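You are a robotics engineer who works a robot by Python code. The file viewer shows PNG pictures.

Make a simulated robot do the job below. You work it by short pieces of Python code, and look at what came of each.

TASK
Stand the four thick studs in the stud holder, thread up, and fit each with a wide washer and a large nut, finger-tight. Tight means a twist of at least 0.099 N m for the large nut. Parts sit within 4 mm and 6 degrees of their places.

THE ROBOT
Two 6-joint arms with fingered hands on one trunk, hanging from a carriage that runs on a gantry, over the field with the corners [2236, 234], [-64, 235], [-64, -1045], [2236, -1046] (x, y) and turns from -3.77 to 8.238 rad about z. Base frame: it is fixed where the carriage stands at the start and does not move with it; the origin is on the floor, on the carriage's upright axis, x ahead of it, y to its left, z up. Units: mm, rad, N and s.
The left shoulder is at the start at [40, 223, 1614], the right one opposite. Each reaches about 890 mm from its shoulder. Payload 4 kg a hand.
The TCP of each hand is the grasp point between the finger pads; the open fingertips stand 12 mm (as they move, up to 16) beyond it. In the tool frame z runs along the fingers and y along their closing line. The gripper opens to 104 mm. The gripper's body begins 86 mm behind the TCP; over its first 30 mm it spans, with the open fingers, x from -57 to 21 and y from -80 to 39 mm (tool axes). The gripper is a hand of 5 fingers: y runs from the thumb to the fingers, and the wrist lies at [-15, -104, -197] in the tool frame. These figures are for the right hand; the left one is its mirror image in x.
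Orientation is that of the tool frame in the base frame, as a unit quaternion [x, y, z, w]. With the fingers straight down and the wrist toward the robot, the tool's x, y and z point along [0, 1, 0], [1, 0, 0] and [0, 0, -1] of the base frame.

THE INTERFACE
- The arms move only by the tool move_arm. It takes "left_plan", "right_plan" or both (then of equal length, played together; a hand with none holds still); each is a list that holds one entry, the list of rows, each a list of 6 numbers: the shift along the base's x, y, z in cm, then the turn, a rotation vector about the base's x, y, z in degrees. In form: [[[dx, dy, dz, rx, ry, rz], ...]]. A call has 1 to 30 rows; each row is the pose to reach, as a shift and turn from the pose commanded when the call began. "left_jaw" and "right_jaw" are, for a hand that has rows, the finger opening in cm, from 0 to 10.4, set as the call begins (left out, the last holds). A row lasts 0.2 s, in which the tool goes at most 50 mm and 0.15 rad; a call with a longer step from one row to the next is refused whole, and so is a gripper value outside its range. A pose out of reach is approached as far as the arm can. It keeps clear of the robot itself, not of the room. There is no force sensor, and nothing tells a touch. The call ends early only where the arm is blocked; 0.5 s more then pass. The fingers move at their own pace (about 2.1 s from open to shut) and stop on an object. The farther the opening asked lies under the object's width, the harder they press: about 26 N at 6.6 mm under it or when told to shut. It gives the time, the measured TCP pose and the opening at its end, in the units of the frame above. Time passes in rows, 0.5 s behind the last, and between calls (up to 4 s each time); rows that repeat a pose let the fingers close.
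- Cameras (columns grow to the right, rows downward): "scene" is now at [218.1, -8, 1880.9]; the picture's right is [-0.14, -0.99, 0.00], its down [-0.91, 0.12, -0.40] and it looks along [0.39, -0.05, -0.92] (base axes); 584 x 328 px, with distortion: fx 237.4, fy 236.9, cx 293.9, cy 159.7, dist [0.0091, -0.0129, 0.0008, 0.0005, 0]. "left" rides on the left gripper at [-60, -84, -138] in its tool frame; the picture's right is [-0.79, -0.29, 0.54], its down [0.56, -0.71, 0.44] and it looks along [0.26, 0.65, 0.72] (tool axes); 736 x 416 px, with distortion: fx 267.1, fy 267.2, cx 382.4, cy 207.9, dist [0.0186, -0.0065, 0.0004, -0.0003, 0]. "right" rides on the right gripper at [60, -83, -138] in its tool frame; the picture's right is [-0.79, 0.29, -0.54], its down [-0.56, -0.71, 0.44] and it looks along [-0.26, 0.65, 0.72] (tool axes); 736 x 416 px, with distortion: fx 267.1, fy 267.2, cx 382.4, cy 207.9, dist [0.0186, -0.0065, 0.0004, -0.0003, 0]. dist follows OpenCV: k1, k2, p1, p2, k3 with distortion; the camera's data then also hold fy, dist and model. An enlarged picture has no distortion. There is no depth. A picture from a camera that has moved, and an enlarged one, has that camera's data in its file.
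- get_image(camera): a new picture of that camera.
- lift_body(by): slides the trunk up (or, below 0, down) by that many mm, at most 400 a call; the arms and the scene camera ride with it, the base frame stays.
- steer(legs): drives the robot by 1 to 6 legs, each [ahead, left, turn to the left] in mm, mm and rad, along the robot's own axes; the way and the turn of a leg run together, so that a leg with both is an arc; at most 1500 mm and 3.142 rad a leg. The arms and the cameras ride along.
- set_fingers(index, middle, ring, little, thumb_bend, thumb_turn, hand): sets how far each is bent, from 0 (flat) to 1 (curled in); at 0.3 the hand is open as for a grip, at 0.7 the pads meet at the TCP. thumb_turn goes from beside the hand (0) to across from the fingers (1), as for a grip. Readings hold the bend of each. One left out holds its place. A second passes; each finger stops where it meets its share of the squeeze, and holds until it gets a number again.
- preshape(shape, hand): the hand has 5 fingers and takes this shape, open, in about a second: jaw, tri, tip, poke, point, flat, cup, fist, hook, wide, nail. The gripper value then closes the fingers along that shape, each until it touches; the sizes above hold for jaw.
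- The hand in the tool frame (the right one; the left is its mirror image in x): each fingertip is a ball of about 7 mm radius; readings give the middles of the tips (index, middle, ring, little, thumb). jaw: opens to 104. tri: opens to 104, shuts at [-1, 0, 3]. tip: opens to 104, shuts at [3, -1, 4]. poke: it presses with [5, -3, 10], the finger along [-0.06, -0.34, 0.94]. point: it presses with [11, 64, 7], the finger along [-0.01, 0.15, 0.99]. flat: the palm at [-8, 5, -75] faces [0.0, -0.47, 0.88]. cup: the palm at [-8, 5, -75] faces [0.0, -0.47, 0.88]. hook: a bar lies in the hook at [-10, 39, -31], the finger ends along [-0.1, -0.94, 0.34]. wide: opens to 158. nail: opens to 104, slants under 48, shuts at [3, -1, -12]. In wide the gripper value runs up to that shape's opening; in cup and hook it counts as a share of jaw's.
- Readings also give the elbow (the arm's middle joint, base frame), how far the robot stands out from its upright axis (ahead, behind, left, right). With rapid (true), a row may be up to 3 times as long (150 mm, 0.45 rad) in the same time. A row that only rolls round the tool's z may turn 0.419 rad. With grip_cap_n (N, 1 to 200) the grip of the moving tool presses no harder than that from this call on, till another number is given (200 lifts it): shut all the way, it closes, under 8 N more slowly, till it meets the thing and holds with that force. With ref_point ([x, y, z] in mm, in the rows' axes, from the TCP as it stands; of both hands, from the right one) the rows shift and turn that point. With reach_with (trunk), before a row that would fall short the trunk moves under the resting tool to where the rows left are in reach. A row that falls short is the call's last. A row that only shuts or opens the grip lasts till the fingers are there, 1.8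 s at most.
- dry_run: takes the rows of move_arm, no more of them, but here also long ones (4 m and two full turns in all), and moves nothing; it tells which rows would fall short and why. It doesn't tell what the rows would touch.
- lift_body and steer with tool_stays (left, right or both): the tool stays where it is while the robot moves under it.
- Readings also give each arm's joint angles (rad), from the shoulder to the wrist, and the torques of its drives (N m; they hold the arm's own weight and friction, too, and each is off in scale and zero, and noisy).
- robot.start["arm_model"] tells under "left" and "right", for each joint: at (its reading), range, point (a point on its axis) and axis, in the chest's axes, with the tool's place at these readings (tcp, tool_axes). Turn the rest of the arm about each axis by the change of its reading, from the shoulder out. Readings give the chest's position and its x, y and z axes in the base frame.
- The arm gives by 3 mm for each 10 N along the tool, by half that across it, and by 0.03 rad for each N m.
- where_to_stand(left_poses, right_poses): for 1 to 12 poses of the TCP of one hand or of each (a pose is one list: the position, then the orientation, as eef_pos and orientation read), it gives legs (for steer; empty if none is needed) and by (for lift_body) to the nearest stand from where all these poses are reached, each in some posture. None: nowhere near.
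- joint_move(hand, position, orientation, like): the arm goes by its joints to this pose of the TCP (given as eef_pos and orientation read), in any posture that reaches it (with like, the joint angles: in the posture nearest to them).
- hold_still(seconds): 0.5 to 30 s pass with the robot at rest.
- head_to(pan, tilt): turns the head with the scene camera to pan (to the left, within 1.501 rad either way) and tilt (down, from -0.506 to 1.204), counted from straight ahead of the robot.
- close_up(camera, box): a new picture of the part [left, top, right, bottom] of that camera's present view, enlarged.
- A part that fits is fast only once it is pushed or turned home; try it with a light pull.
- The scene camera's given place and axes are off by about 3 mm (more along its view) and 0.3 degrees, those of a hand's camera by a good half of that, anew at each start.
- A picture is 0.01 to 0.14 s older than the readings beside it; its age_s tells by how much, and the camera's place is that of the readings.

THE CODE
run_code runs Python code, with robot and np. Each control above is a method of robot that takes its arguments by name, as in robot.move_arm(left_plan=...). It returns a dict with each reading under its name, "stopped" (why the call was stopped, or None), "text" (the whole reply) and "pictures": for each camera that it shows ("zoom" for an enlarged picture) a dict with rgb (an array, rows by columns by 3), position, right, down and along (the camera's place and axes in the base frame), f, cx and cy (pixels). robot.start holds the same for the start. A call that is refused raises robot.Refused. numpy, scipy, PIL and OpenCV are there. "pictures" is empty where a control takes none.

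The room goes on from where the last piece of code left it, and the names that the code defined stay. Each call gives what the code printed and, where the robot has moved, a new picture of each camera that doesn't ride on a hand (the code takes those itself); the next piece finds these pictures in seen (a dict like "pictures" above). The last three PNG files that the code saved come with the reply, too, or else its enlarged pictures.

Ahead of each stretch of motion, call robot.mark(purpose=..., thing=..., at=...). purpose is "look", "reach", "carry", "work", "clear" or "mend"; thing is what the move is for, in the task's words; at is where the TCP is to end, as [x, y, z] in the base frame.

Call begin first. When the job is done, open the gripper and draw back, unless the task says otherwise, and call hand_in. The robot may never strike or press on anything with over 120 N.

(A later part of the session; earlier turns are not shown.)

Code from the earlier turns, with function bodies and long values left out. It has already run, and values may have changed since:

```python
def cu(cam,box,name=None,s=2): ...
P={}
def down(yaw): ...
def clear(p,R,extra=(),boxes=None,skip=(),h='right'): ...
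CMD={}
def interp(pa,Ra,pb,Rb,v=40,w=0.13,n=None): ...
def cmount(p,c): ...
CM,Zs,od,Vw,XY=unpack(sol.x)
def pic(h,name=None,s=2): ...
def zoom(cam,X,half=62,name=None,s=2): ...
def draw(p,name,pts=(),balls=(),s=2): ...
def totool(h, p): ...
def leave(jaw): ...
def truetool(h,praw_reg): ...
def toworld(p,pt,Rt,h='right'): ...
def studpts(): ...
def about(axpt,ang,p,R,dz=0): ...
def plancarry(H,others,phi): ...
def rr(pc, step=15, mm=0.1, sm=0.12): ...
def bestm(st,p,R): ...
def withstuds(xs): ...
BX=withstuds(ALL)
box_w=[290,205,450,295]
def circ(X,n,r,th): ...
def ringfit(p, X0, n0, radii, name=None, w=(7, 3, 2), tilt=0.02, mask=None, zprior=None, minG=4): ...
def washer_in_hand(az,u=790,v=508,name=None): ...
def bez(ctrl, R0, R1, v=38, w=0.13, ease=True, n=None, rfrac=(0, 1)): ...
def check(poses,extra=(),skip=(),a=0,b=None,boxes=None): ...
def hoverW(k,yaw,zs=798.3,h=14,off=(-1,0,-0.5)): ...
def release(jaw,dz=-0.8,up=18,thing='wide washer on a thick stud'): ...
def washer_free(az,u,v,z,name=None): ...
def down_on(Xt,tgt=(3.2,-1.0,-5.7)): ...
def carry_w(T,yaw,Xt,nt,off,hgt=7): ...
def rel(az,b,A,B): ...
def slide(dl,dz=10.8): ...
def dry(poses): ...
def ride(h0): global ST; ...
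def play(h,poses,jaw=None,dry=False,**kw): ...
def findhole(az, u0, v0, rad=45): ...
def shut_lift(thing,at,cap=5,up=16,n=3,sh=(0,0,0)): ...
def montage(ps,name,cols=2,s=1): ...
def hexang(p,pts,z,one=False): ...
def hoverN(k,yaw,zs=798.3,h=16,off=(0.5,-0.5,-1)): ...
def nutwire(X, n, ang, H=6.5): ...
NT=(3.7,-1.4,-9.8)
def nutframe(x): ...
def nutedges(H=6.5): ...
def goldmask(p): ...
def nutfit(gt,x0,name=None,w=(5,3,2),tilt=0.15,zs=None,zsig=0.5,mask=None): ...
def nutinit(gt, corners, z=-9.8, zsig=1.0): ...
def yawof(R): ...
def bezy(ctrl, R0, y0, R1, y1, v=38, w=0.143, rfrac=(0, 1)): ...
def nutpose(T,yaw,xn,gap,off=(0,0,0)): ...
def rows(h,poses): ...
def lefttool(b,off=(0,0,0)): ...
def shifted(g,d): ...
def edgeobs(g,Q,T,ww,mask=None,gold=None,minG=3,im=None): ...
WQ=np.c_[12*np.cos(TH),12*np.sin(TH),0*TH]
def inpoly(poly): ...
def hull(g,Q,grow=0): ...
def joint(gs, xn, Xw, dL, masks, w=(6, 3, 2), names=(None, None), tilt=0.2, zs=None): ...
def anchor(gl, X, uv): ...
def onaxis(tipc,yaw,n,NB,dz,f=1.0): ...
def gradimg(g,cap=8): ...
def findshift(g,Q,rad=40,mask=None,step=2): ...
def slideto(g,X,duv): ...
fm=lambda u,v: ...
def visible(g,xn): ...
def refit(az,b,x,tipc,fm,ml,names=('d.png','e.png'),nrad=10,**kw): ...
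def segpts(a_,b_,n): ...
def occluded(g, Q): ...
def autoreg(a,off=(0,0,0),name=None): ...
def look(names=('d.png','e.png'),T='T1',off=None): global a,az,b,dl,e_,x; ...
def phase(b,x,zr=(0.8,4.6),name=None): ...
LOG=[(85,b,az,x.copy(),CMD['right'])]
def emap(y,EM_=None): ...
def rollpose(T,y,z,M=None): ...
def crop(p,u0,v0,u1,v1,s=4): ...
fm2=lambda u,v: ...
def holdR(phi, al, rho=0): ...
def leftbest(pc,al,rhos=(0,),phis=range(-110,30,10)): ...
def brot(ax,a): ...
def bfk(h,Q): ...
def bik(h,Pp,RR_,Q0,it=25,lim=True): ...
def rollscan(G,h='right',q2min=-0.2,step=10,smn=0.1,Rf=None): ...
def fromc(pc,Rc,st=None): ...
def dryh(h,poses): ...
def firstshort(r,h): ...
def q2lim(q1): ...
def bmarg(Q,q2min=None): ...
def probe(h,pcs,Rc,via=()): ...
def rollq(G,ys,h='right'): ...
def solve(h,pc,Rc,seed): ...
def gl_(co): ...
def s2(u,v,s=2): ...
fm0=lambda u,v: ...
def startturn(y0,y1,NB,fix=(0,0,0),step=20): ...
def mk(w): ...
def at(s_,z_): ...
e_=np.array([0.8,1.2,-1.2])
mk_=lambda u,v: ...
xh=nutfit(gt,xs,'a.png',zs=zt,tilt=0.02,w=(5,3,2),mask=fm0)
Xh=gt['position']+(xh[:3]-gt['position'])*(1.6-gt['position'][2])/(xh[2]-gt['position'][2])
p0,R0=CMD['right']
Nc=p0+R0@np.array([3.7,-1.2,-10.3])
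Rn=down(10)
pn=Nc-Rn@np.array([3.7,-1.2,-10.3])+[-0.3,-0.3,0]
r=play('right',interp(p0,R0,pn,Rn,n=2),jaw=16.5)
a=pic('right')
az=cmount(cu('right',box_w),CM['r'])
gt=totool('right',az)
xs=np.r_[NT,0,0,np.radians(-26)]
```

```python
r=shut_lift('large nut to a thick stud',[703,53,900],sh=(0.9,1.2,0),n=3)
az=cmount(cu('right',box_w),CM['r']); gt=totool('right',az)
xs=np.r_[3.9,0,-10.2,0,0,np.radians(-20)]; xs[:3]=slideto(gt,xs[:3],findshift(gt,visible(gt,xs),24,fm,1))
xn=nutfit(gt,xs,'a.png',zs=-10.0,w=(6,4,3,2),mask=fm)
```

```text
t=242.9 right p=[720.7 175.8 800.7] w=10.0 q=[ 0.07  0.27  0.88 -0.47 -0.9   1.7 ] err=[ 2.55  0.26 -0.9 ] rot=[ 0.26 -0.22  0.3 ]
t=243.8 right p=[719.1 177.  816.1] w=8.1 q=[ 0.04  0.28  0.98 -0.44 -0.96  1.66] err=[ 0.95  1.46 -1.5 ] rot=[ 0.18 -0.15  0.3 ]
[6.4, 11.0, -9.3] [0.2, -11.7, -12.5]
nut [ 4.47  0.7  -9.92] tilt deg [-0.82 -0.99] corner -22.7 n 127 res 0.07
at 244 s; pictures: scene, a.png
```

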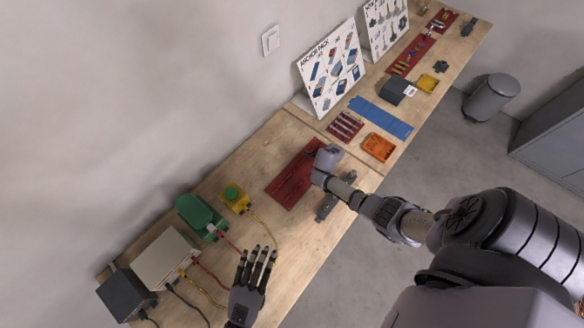

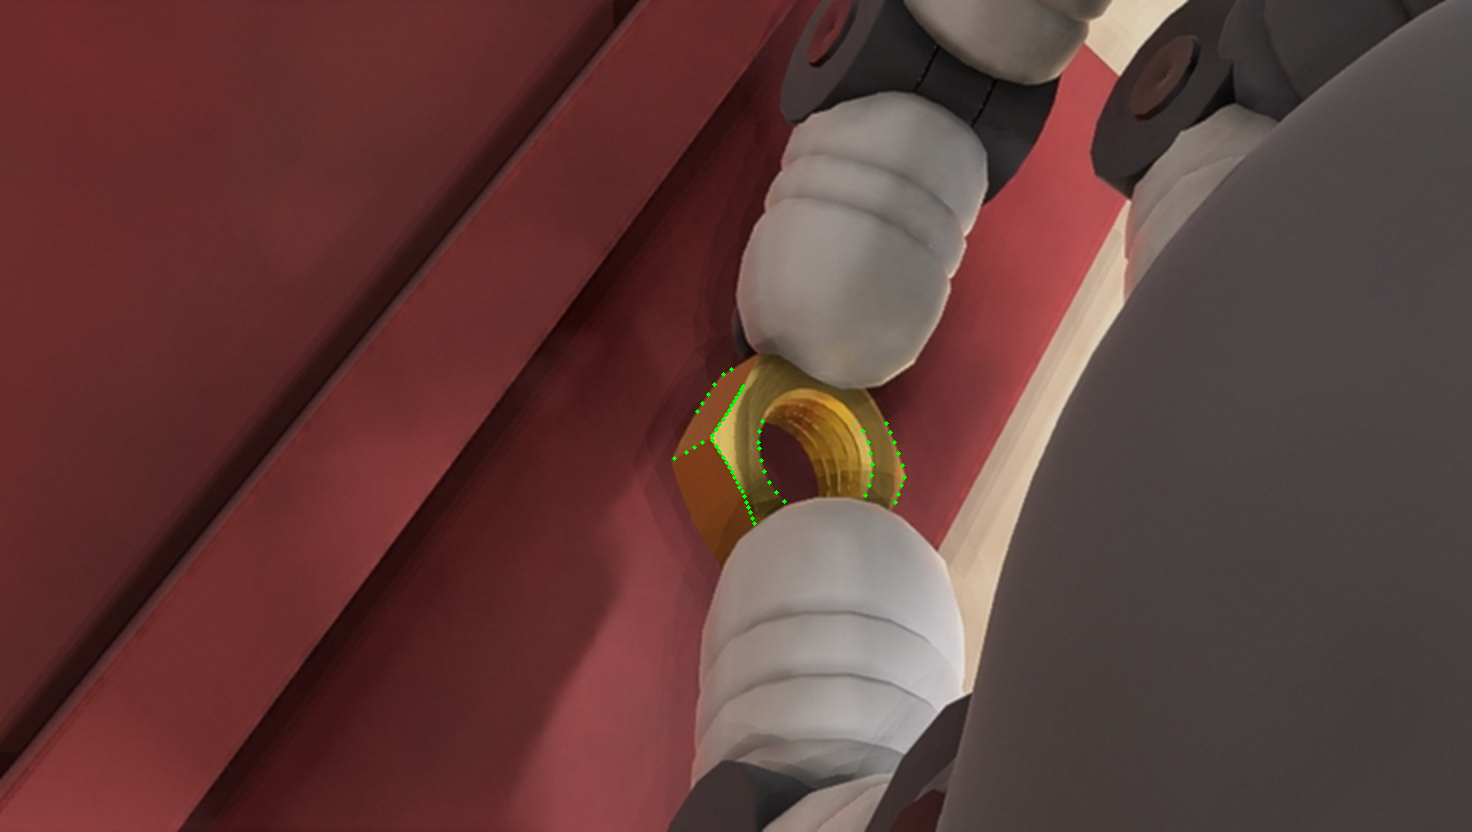

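```python
xv=xn.copy(); xv[3:5]=0
pf,Rf=nutpose('T4',100,xv,5,(3.6,0,-0.8)); p0,R0=CMD['right']
poses=bezy([p0,p0+[0,-3,75],pf+[0,80,50],pf+[0,8,32],pf+[0,0,20],pf+[0,0,3]],R0,10,Rf,100,v=42,w=0.147)+[(pf,Rf)]
t=check(poses,[((3,-1,-6),8)],a=1,b=-2); print([clear(p_,R_,boxes=BX,skip=('table','plate'))[:2] for p_,R_ in poses]); tx=dry(poses+[nutpose('T4',y,xn,-2) for y in(90,70,50)]); print(tx[:200])
if 'short' not in tx:
    r=play('right',poses); print(r['right_fingertips'])
    az=cmount(cu('right',box_w,'a.png'),CM['r']); b=zoom('left',P['T4']+[0,0,3],32); a=pic('right'); e_,_=autoreg(a,(3.6,0,-0.8))
    x,dl=refit(az,b,np.r_[xn,np.zeros(6)],P['T4']-e_,fm,None,nrad=24)
```

```text
13 rows; margin,smin,step (0.34, np.float64(0.136), np.float64(0.37)) clear (10.1, 'stud703', (np.float64(3.0), np.float64(-1.0), np.float64(-6.0)))
[(24.2, 'rail2'), (42.1, 'rail2'), (60.8, 'rail2'), (62.9, 'wT4'), (52.7, 'wT4'), (45.7, 'wT4'), (39.9, 'stud703'), (36.8, 'stud703'), (35.5, 'stud703'), (29.4, 'stud703'), (16.8, 'stud703'), (9.2, 'stud703'), (6.4, 'stud703')]
every row is in reach
right fingertips at the last pose, as now bent (base frame): [[710.0, 63.0, 908.0], [714.0, 42.0, 955.0], [725.0, 29.0, 962.0], [734.0, 17.0, 966.0], [700.0, 41.0, 911.0]]
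t=246.8 right p=[705.5  54.1 905.6] w=8.4 q=[-0.78  0.9   1.74  0.77 -0.25  0.03] err=[ 1.63  1.18 -0.98] rot=[0.21 0.25 0.1 ]
[[7.5, 8.5, -13.2], [-9.5, -2.7, -57.4], [-26.9, -5.1, -64.5], [-43.3, -7.4, -68.9], [0.2, -11.7, -12.5]]
true-cmd [ 3.76 -1.16 -0.95] rot [-0.05  0.12  0.18] n 295 res 0.19
depth -1.75 [np.float64(0.8), np.float64(0.8), np.float64(0.8), np.float64(0.9), np.float64(0.8), np.float64(0.7), np.float64(0.5), np.float64(0.5), np.float64(0.5), np.float64(0.5), np.float64(0.4), np.float64(0.4), np.float64(0.4), np.float64(0.5), np.float64(0.6)]
nut [ 1.33  3.4  -6.62] tilt [-3.9 -2.7] corner -23.3 | washer [ 3.27  3.02 11.44] dL [-0.    0.97  2.71] n [47, 45, 37, 58] res 0.27
  world: tip - nut bottom [-1.36 -0.93 -3.59]  nut tilt [ 4.3 -2. ]
at 247 s; pictures: scene, a.png, d.png, e.png
```

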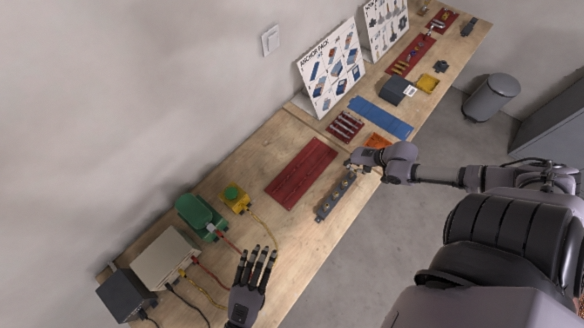

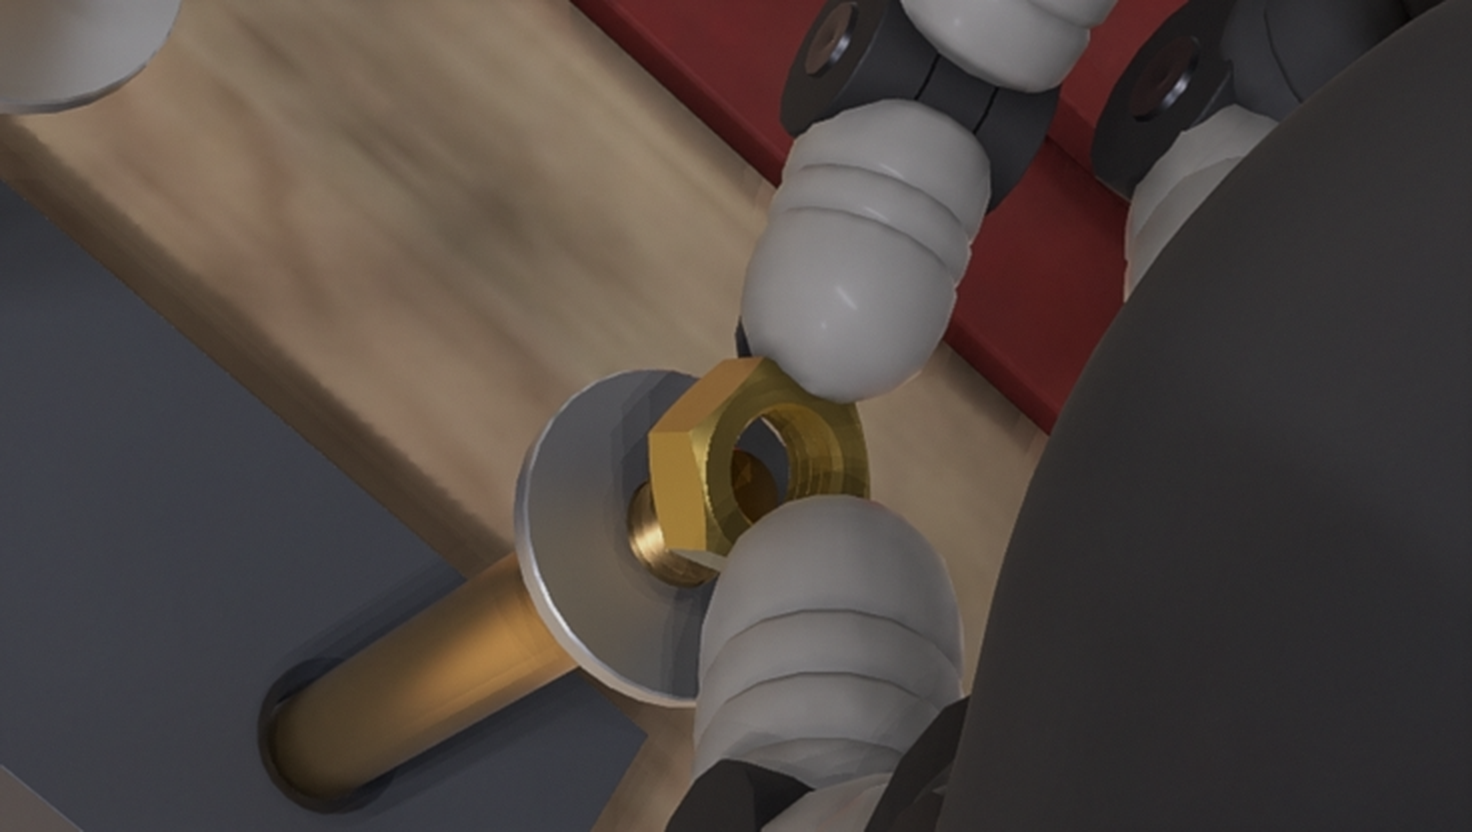

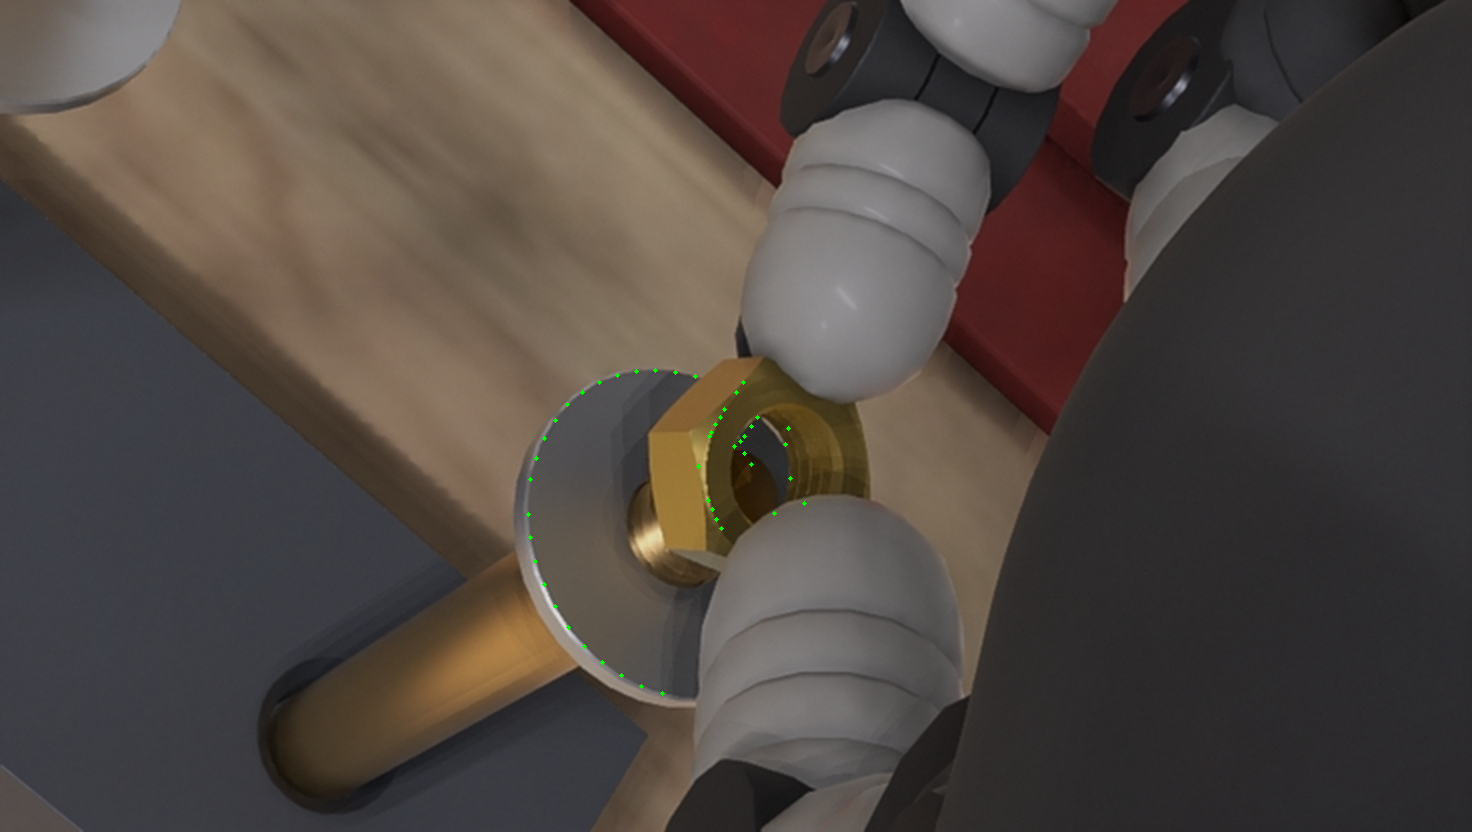

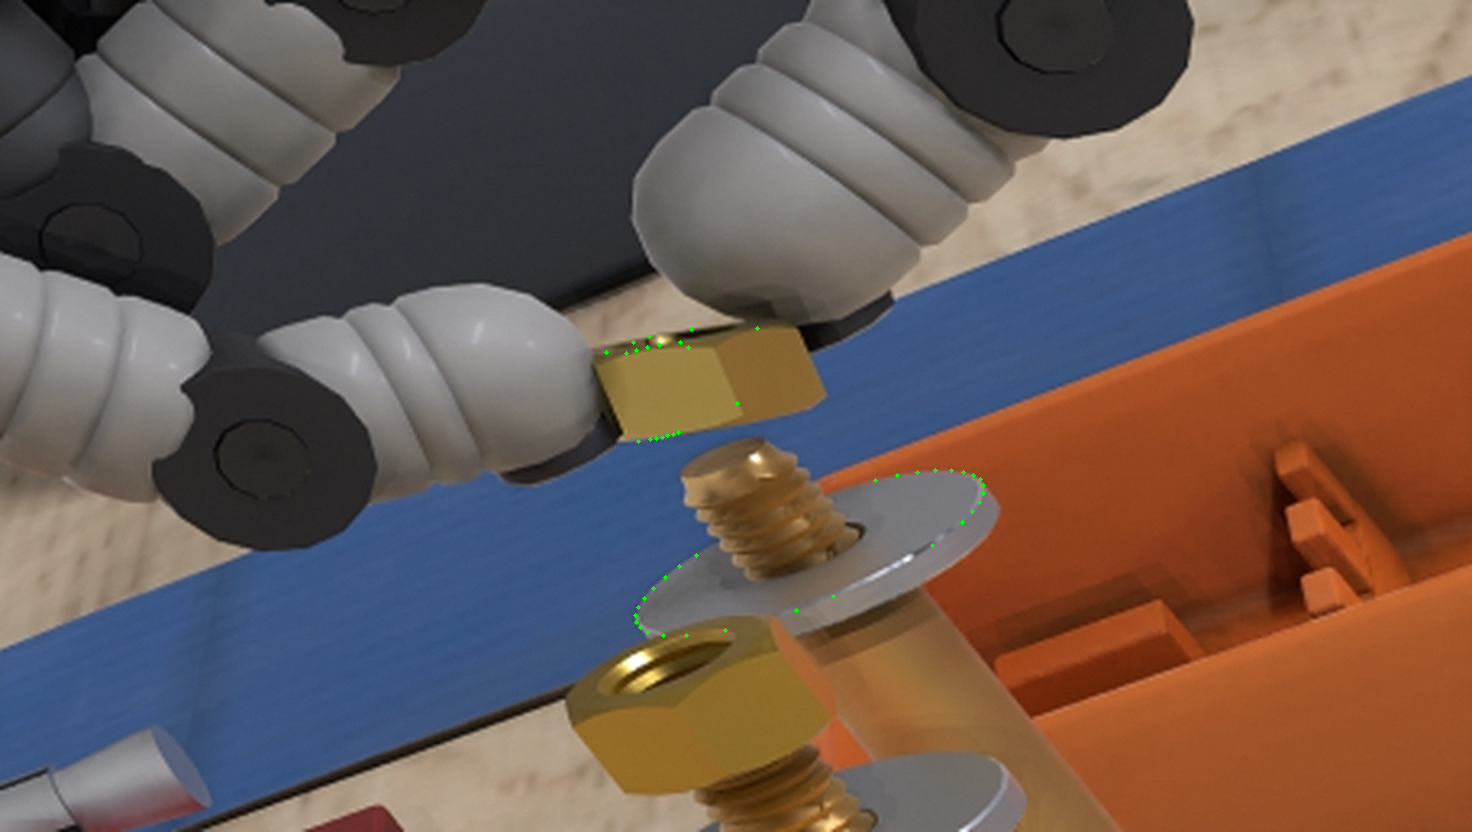

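```python
gt=totool('right',az)
x0=nutinit(gt,{(0,1):(700,430),(0,0):(650,434),(1,1):(763,357),(1,0):(727,360),(2,1):(856,403),(5,1):(705,552),(5,0):(665,548)},z=-8.5,zsig=1.5)
x0=nutfit(gt,x0,None,zs=-8.3,zsig=1.0,tilt=0.6,mask=fm,w=(4,3,2))
gl=lefttool(b); Xw=x[6:9].copy()
x,dl=joint([gt,gl],x0,Xw,anchor(gl,Xw,(808,555)),[fm,inpoly([(560,690),(770,610),(840,700),(640,800)])],names=('d.png','e.png'),w=(7,4,3,2),tilt=0.6)
```

```text
init [ 5.12 -0.87 -8.64] [-11.5  -13.92 -10.13] [-3.2  0.5  0.2 -0.8  3.   0.7 -0.9  0.7 -0.5 -0.5  1.6 -0.9 -0.3  0.3 -0.1 -1.3 -1.6]
nut [ 5.26 -0.66 -8.43] tilt deg [ -9.71 -15.4 ] corner -11.7 n 135 res 0.16
nut [ 5.27 -0.68 -8.46] tilt [ -9.8 -15.3] corner -11.6 | washer [ 3.3   2.97 11.36] dL [-0.24  0.92  2.69] n [141, 43, 10, 57] res 0.19
  world: tip - nut bottom [ 2.63  2.49 -5.62]  nut tilt [ 11.7 -12.8]
at 247 s; pictures: d.png, e.png
```

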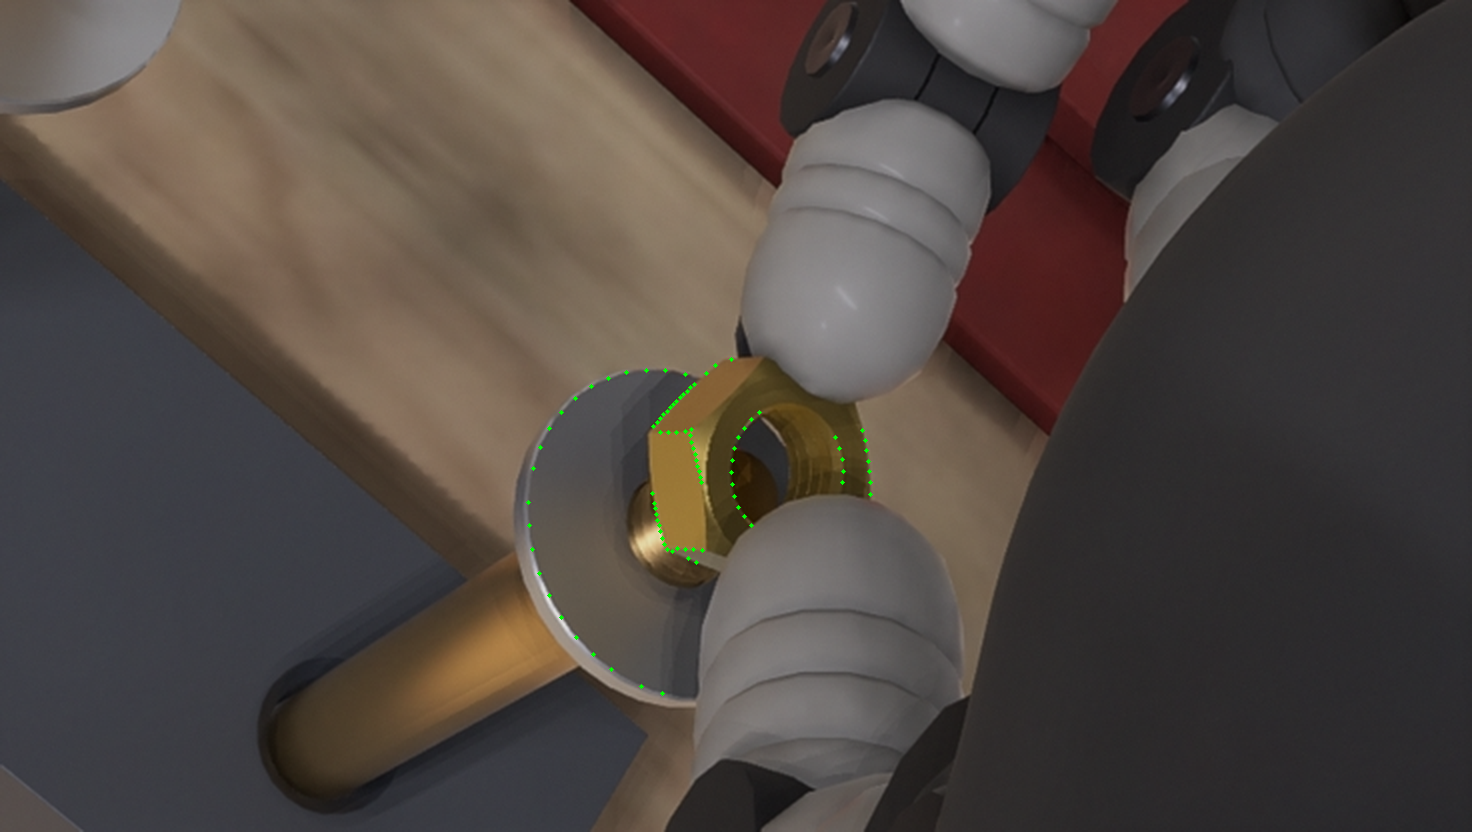

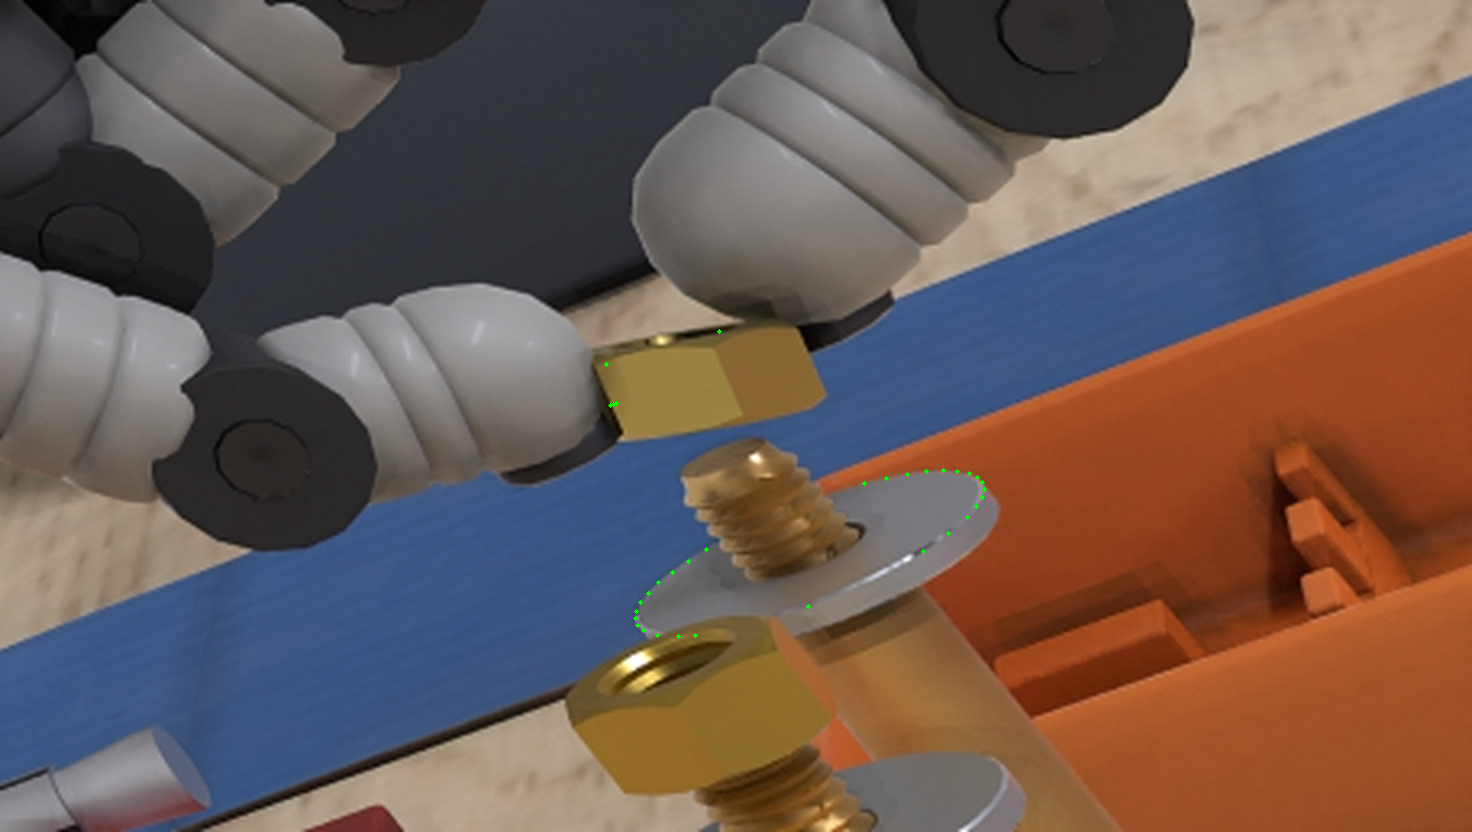

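```python
ml4=inpoly([(560,690),(770,610),(840,700),(640,800)])
x,dl=refit(az,b,x,P['T4']-e_,fm,ml4,nrad=4,tilt=0.6)
g_=shifted(lefttool(b),x[9:12]); X,u,v,n=nutframe(x)
draw(g_,'e.png',pts=list(visible(g_,x[:6]))[::2]+list(x[6:9]+WQ[::2]@CMD['right'][1])+list(x[6:9]+(WQ[::4]*3.2/12+[0,0,8])@CMD['right'][1]))
```

```text
depth -0.75 [np.float64(1.0), np.float64(1.0), np.float64(1.3), np.float64(1.8), np.float64(2.7), np.float64(3.2), np.float64(2.9), np.float64(1.6), np.float64(0.8), np.float64(0.7), np.float64(0.6), np.float64(0.5), np.float64(0.5), np.float64(0.5), np.float64(0.5)]
nut [ 5.18 -0.53 -8.21] tilt [ -9.7 -15.8] corner -11.8 | washer [3.92 1.71 9.12] dL [ 0.75 -0.33  0.35] n [142, 44, 155, 56] res 0.21
  world: tip - nut bottom [ 2.17  0.93 -3.15]  nut tilt [ 11.7 -13.2]
at 247 s; pictures: d.png, e.png
```

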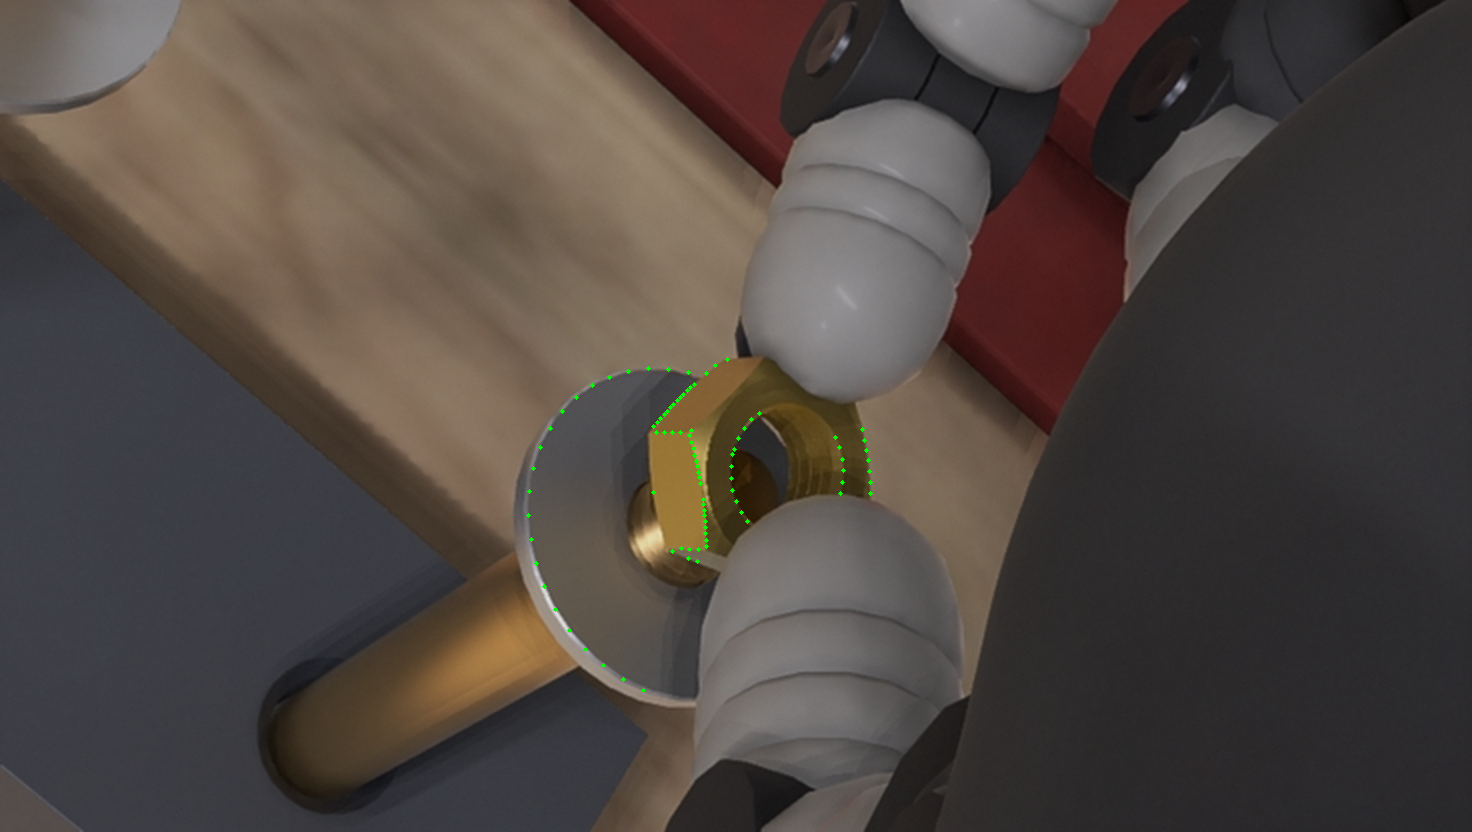

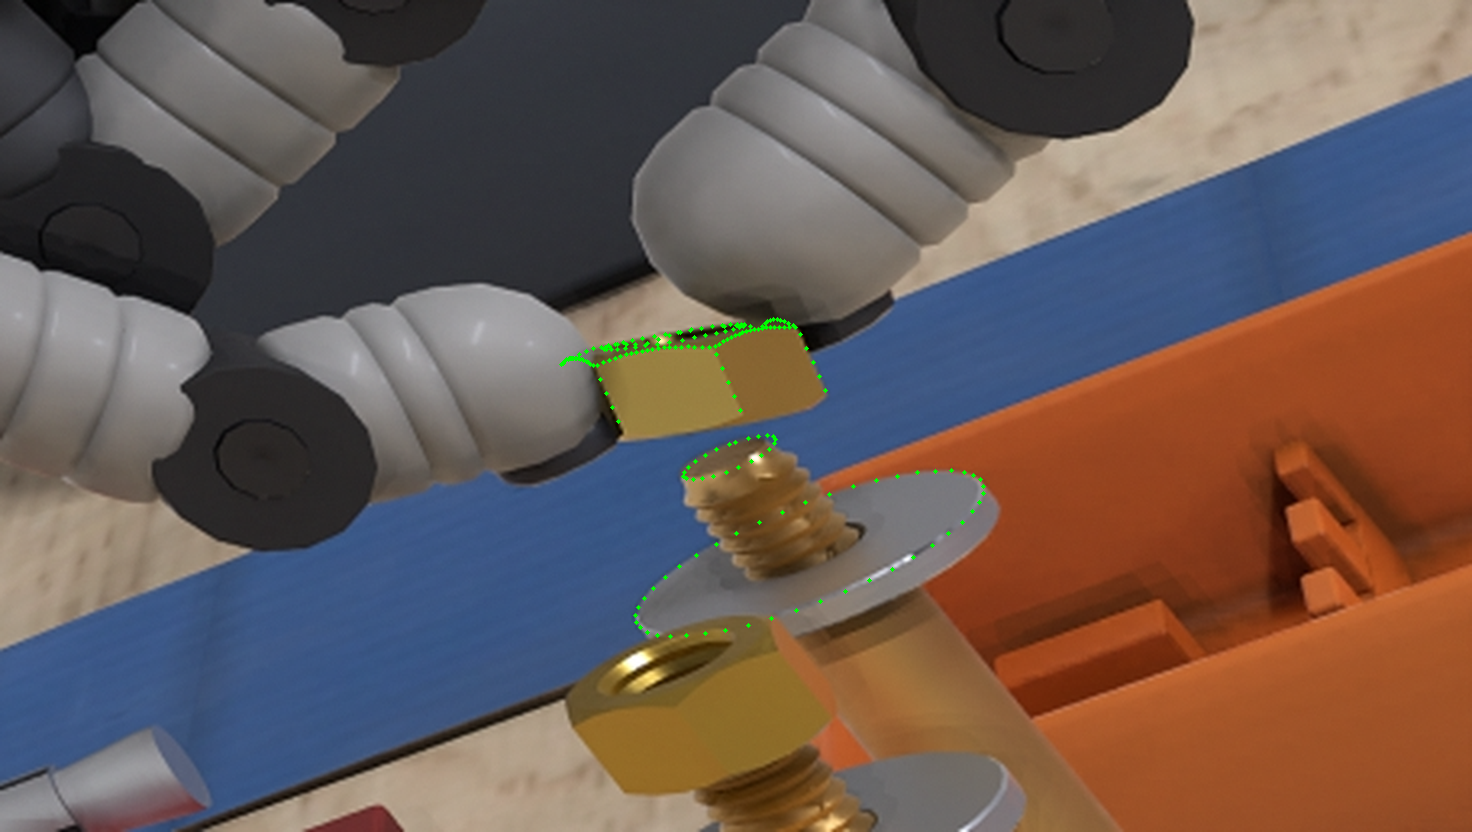

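```python
xn=x[:6]; X,u,v,n=nutframe(xn); NB=X-6.5*n
p0,R0=CMD['right']; c0=p0+R0@NB; tipc=c0+dl
pf,Rf=onaxis(tipc,100,n,NB,1.2,f=0.92)
Rs=[q_[1] for q_ in interp(p0,R0,pf,Rf,n=3)]
cs=[c0+np.r_[dl[:2]*0.5,0],c0+np.r_[dl[:2]*0.9,-0.5],tipc+[0,0,1.2]]
poses=[(c_-R_@NB,R_) for c_,R_ in zip(cs,Rs)]
t=check(poses,skip=('stud703','wT4')); print(t[3]); tx=dry(poses); print(tx[:60])
if 'short' not in tx and t[0]>0.1:
    robot.mark(purpose='work',thing='large nut onto the thick stud',at=pf.round().tolist())
    r=play('right',poses)
    az=cmount(cu('right',box_w,'a.png'),CM['r']); b=zoom('left',P['T4']+[0,0,3],32)
    x,dl=refit(az,b,x,tipc,fm,ml4,nrad=10,tilt=0.6)
```

```text
3 rows; margin,smin,step (0.4, np.float64(0.194), np.float64(0.17)) clear (31.2, 'nut642', (np.float64(8.0), np.float64(26.0), np.float64(-17.0)))
[-0.65  0.8   1.8   0.47 -0.71  0.13]
every row is in reach
right fingertips at the last pose, as 
t=247.9 right p=[708.6  53.5 905.5] w=7.4 q=[-0.65  0.81  1.79  0.49 -0.69  0.12] err=[ 2.29 -0.05 -0.43] rot=[0.14 0.3  0.07]
depth -0.25 [np.float64(1.8), np.float64(1.9), np.float64(2.1), np.float64(2.4), np.float64(2.6), np.float64(2.4), np.float64(2.5), np.float64(2.4), np.float64(2.0), np.float64(1.4), np.float64(1.3), np.float64(1.2), np.float64(1.0), np.float64(0.8), np.float64(0.7)]
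nut [ 5.34 -0.41 -8.15] tilt [-10.4 -15.5] corner -11.8 | washer [7.23 3.02 6.76] dL [ 5.82 -0.65 -1.53] n [134, 32, 150, 62] res 0.18
  world: tip - nut bottom [ 0.64 -0.32 -0.91]  nut tilt [ 1.6 -0.7]
at 248 s; pictures: scene, a.png, d.png, e.png
```

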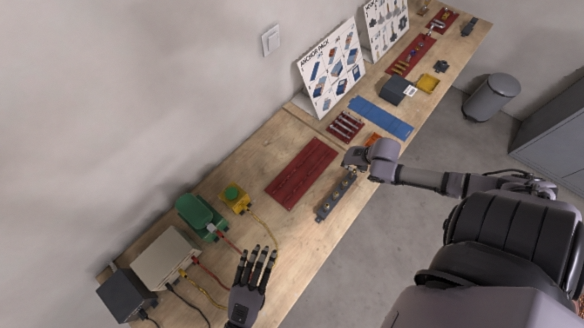

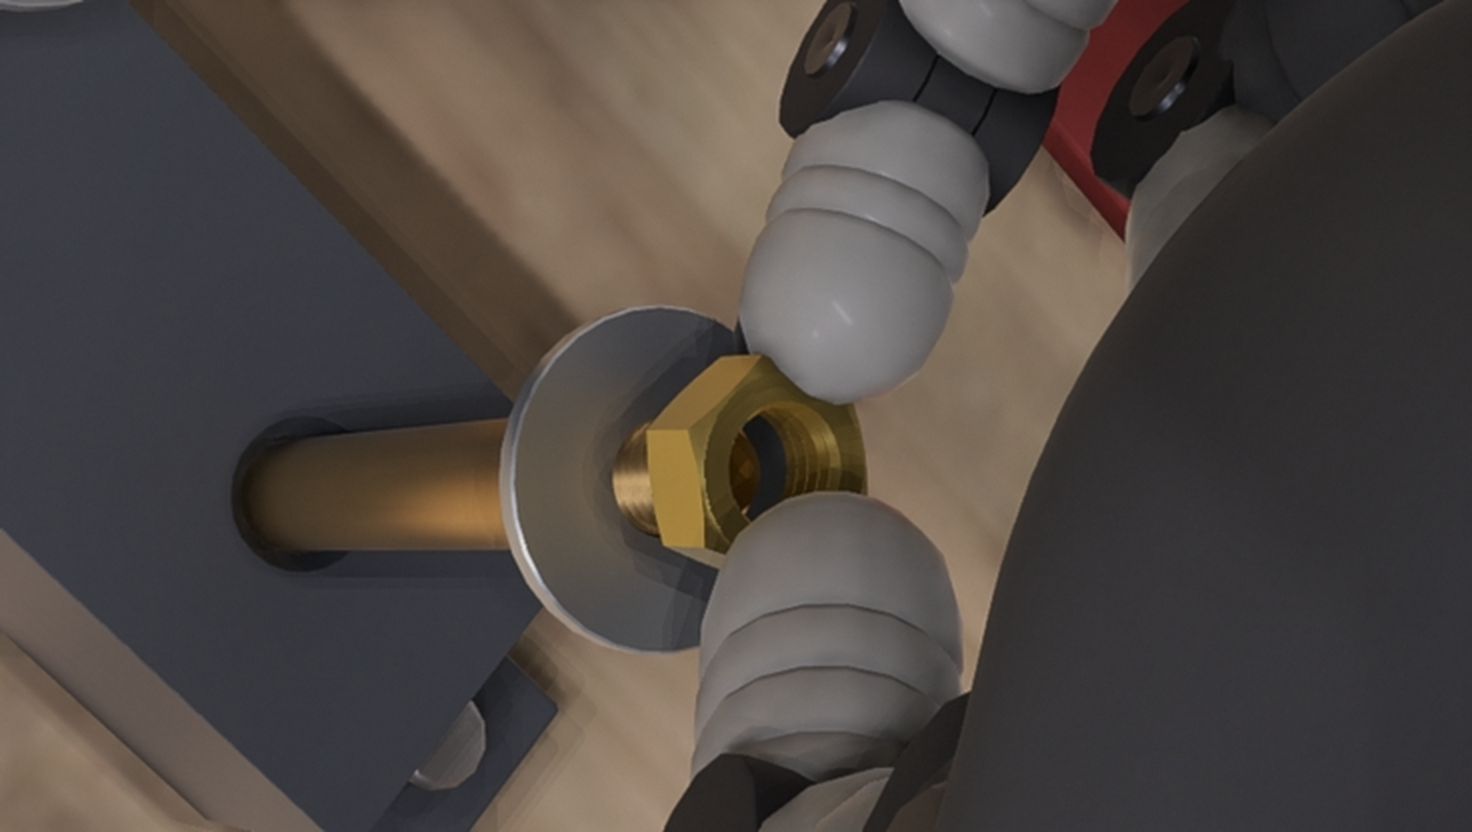

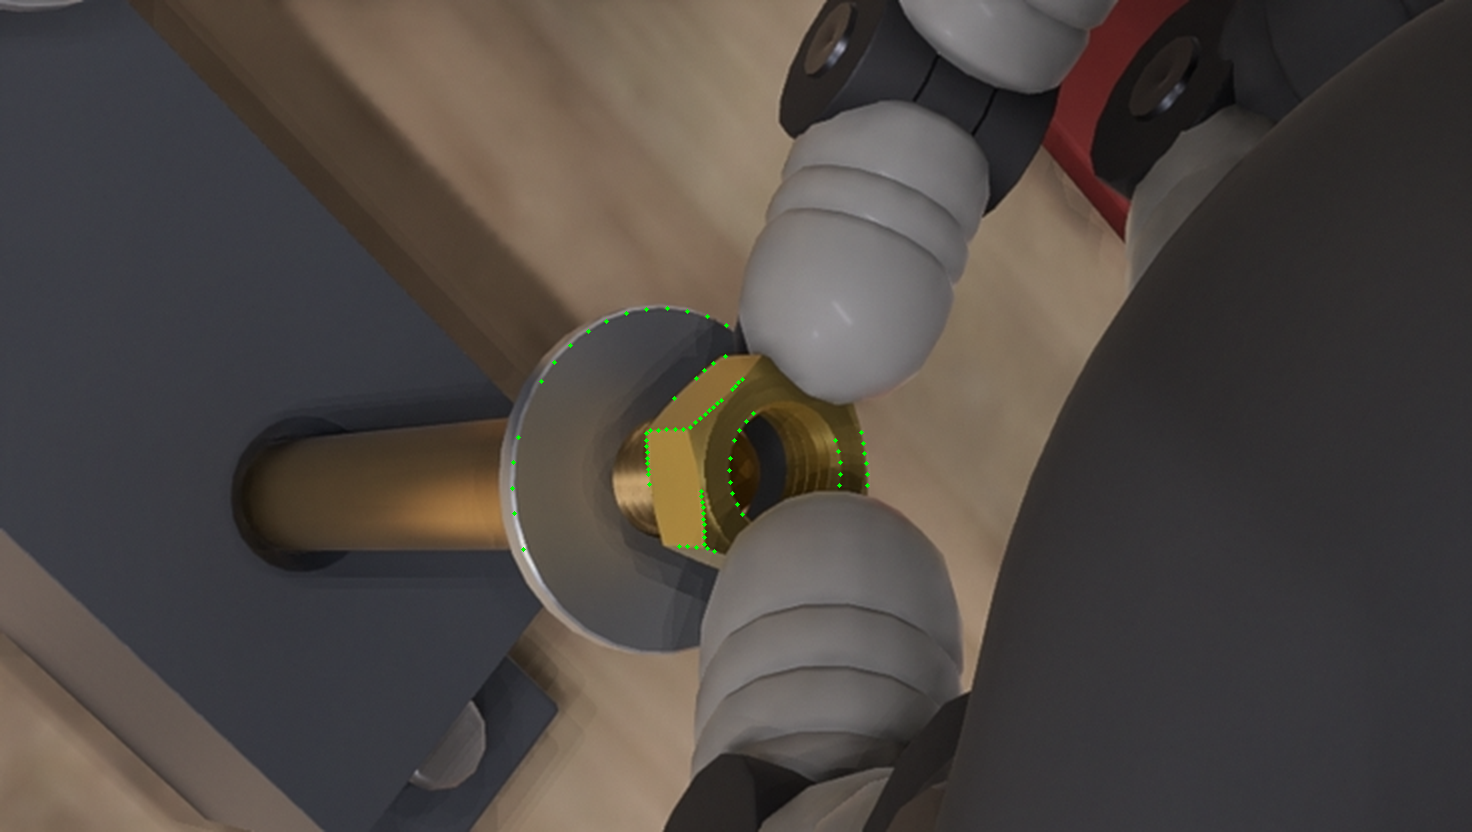

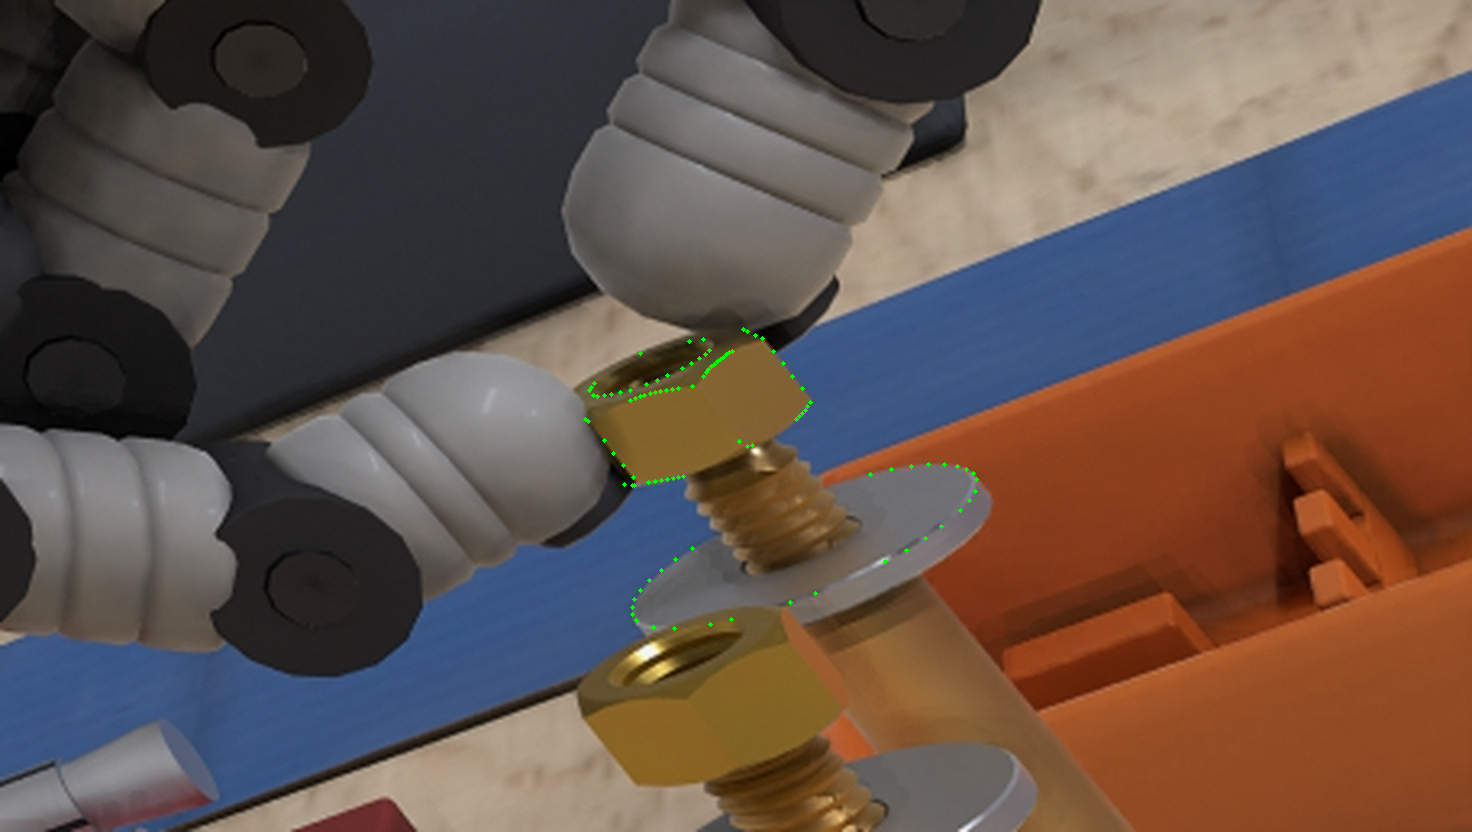

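```python
xn=x[:6]; X,u,v,n=nutframe(xn); NB=X-6.5*n
p0,R0=CMD['right']; c0=p0+R0@NB; tipc=c0+dl
poses=[onaxis(tipc,100,n,NB,0.2),onaxis(tipc,99,n,NB,-1.9)]
r=play('right',poses)
az=cmount(cu('right',box_w,'a.png'),CM['r']); b=zoom('left',P['T4']+[0,0,3],32)
x,dl=refit(az,b,x,tipc,fm,ml4,nrad=14,tilt=0.6)
```

```text
t=248.6 right p=[709.   55.3 903.2] w=7.5 q=[-0.62  0.77  1.79  0.44 -0.74  0.13] err=[ 2.05  2.19 -0.11] rot=[0.09 0.42 0.13]
depth 1.25 [np.float64(1.6), np.float64(1.9), np.float64(1.9), np.float64(2.0), np.float64(2.0), np.float64(2.2), np.float64(2.5), np.float64(2.7), np.float64(2.6), np.float64(2.7), np.float64(2.6), np.float64(2.1), np.float64(1.6), np.float64(1.3), np.float64(1.2)]
nut [ 5.11 -0.13 -7.85] tilt [-10.9 -15.2] corner -12.1 | washer [6.87 3.52 5.49] dL [ 4.78 -1.42  0.32] n [121, 44, 158, 60] res 0.18
  world: tip - nut bottom [0.69 0.2  0.58]  nut tilt [0.4 0.4]
at 249 s; pictures: scene, a.png, d.png, e.png
```

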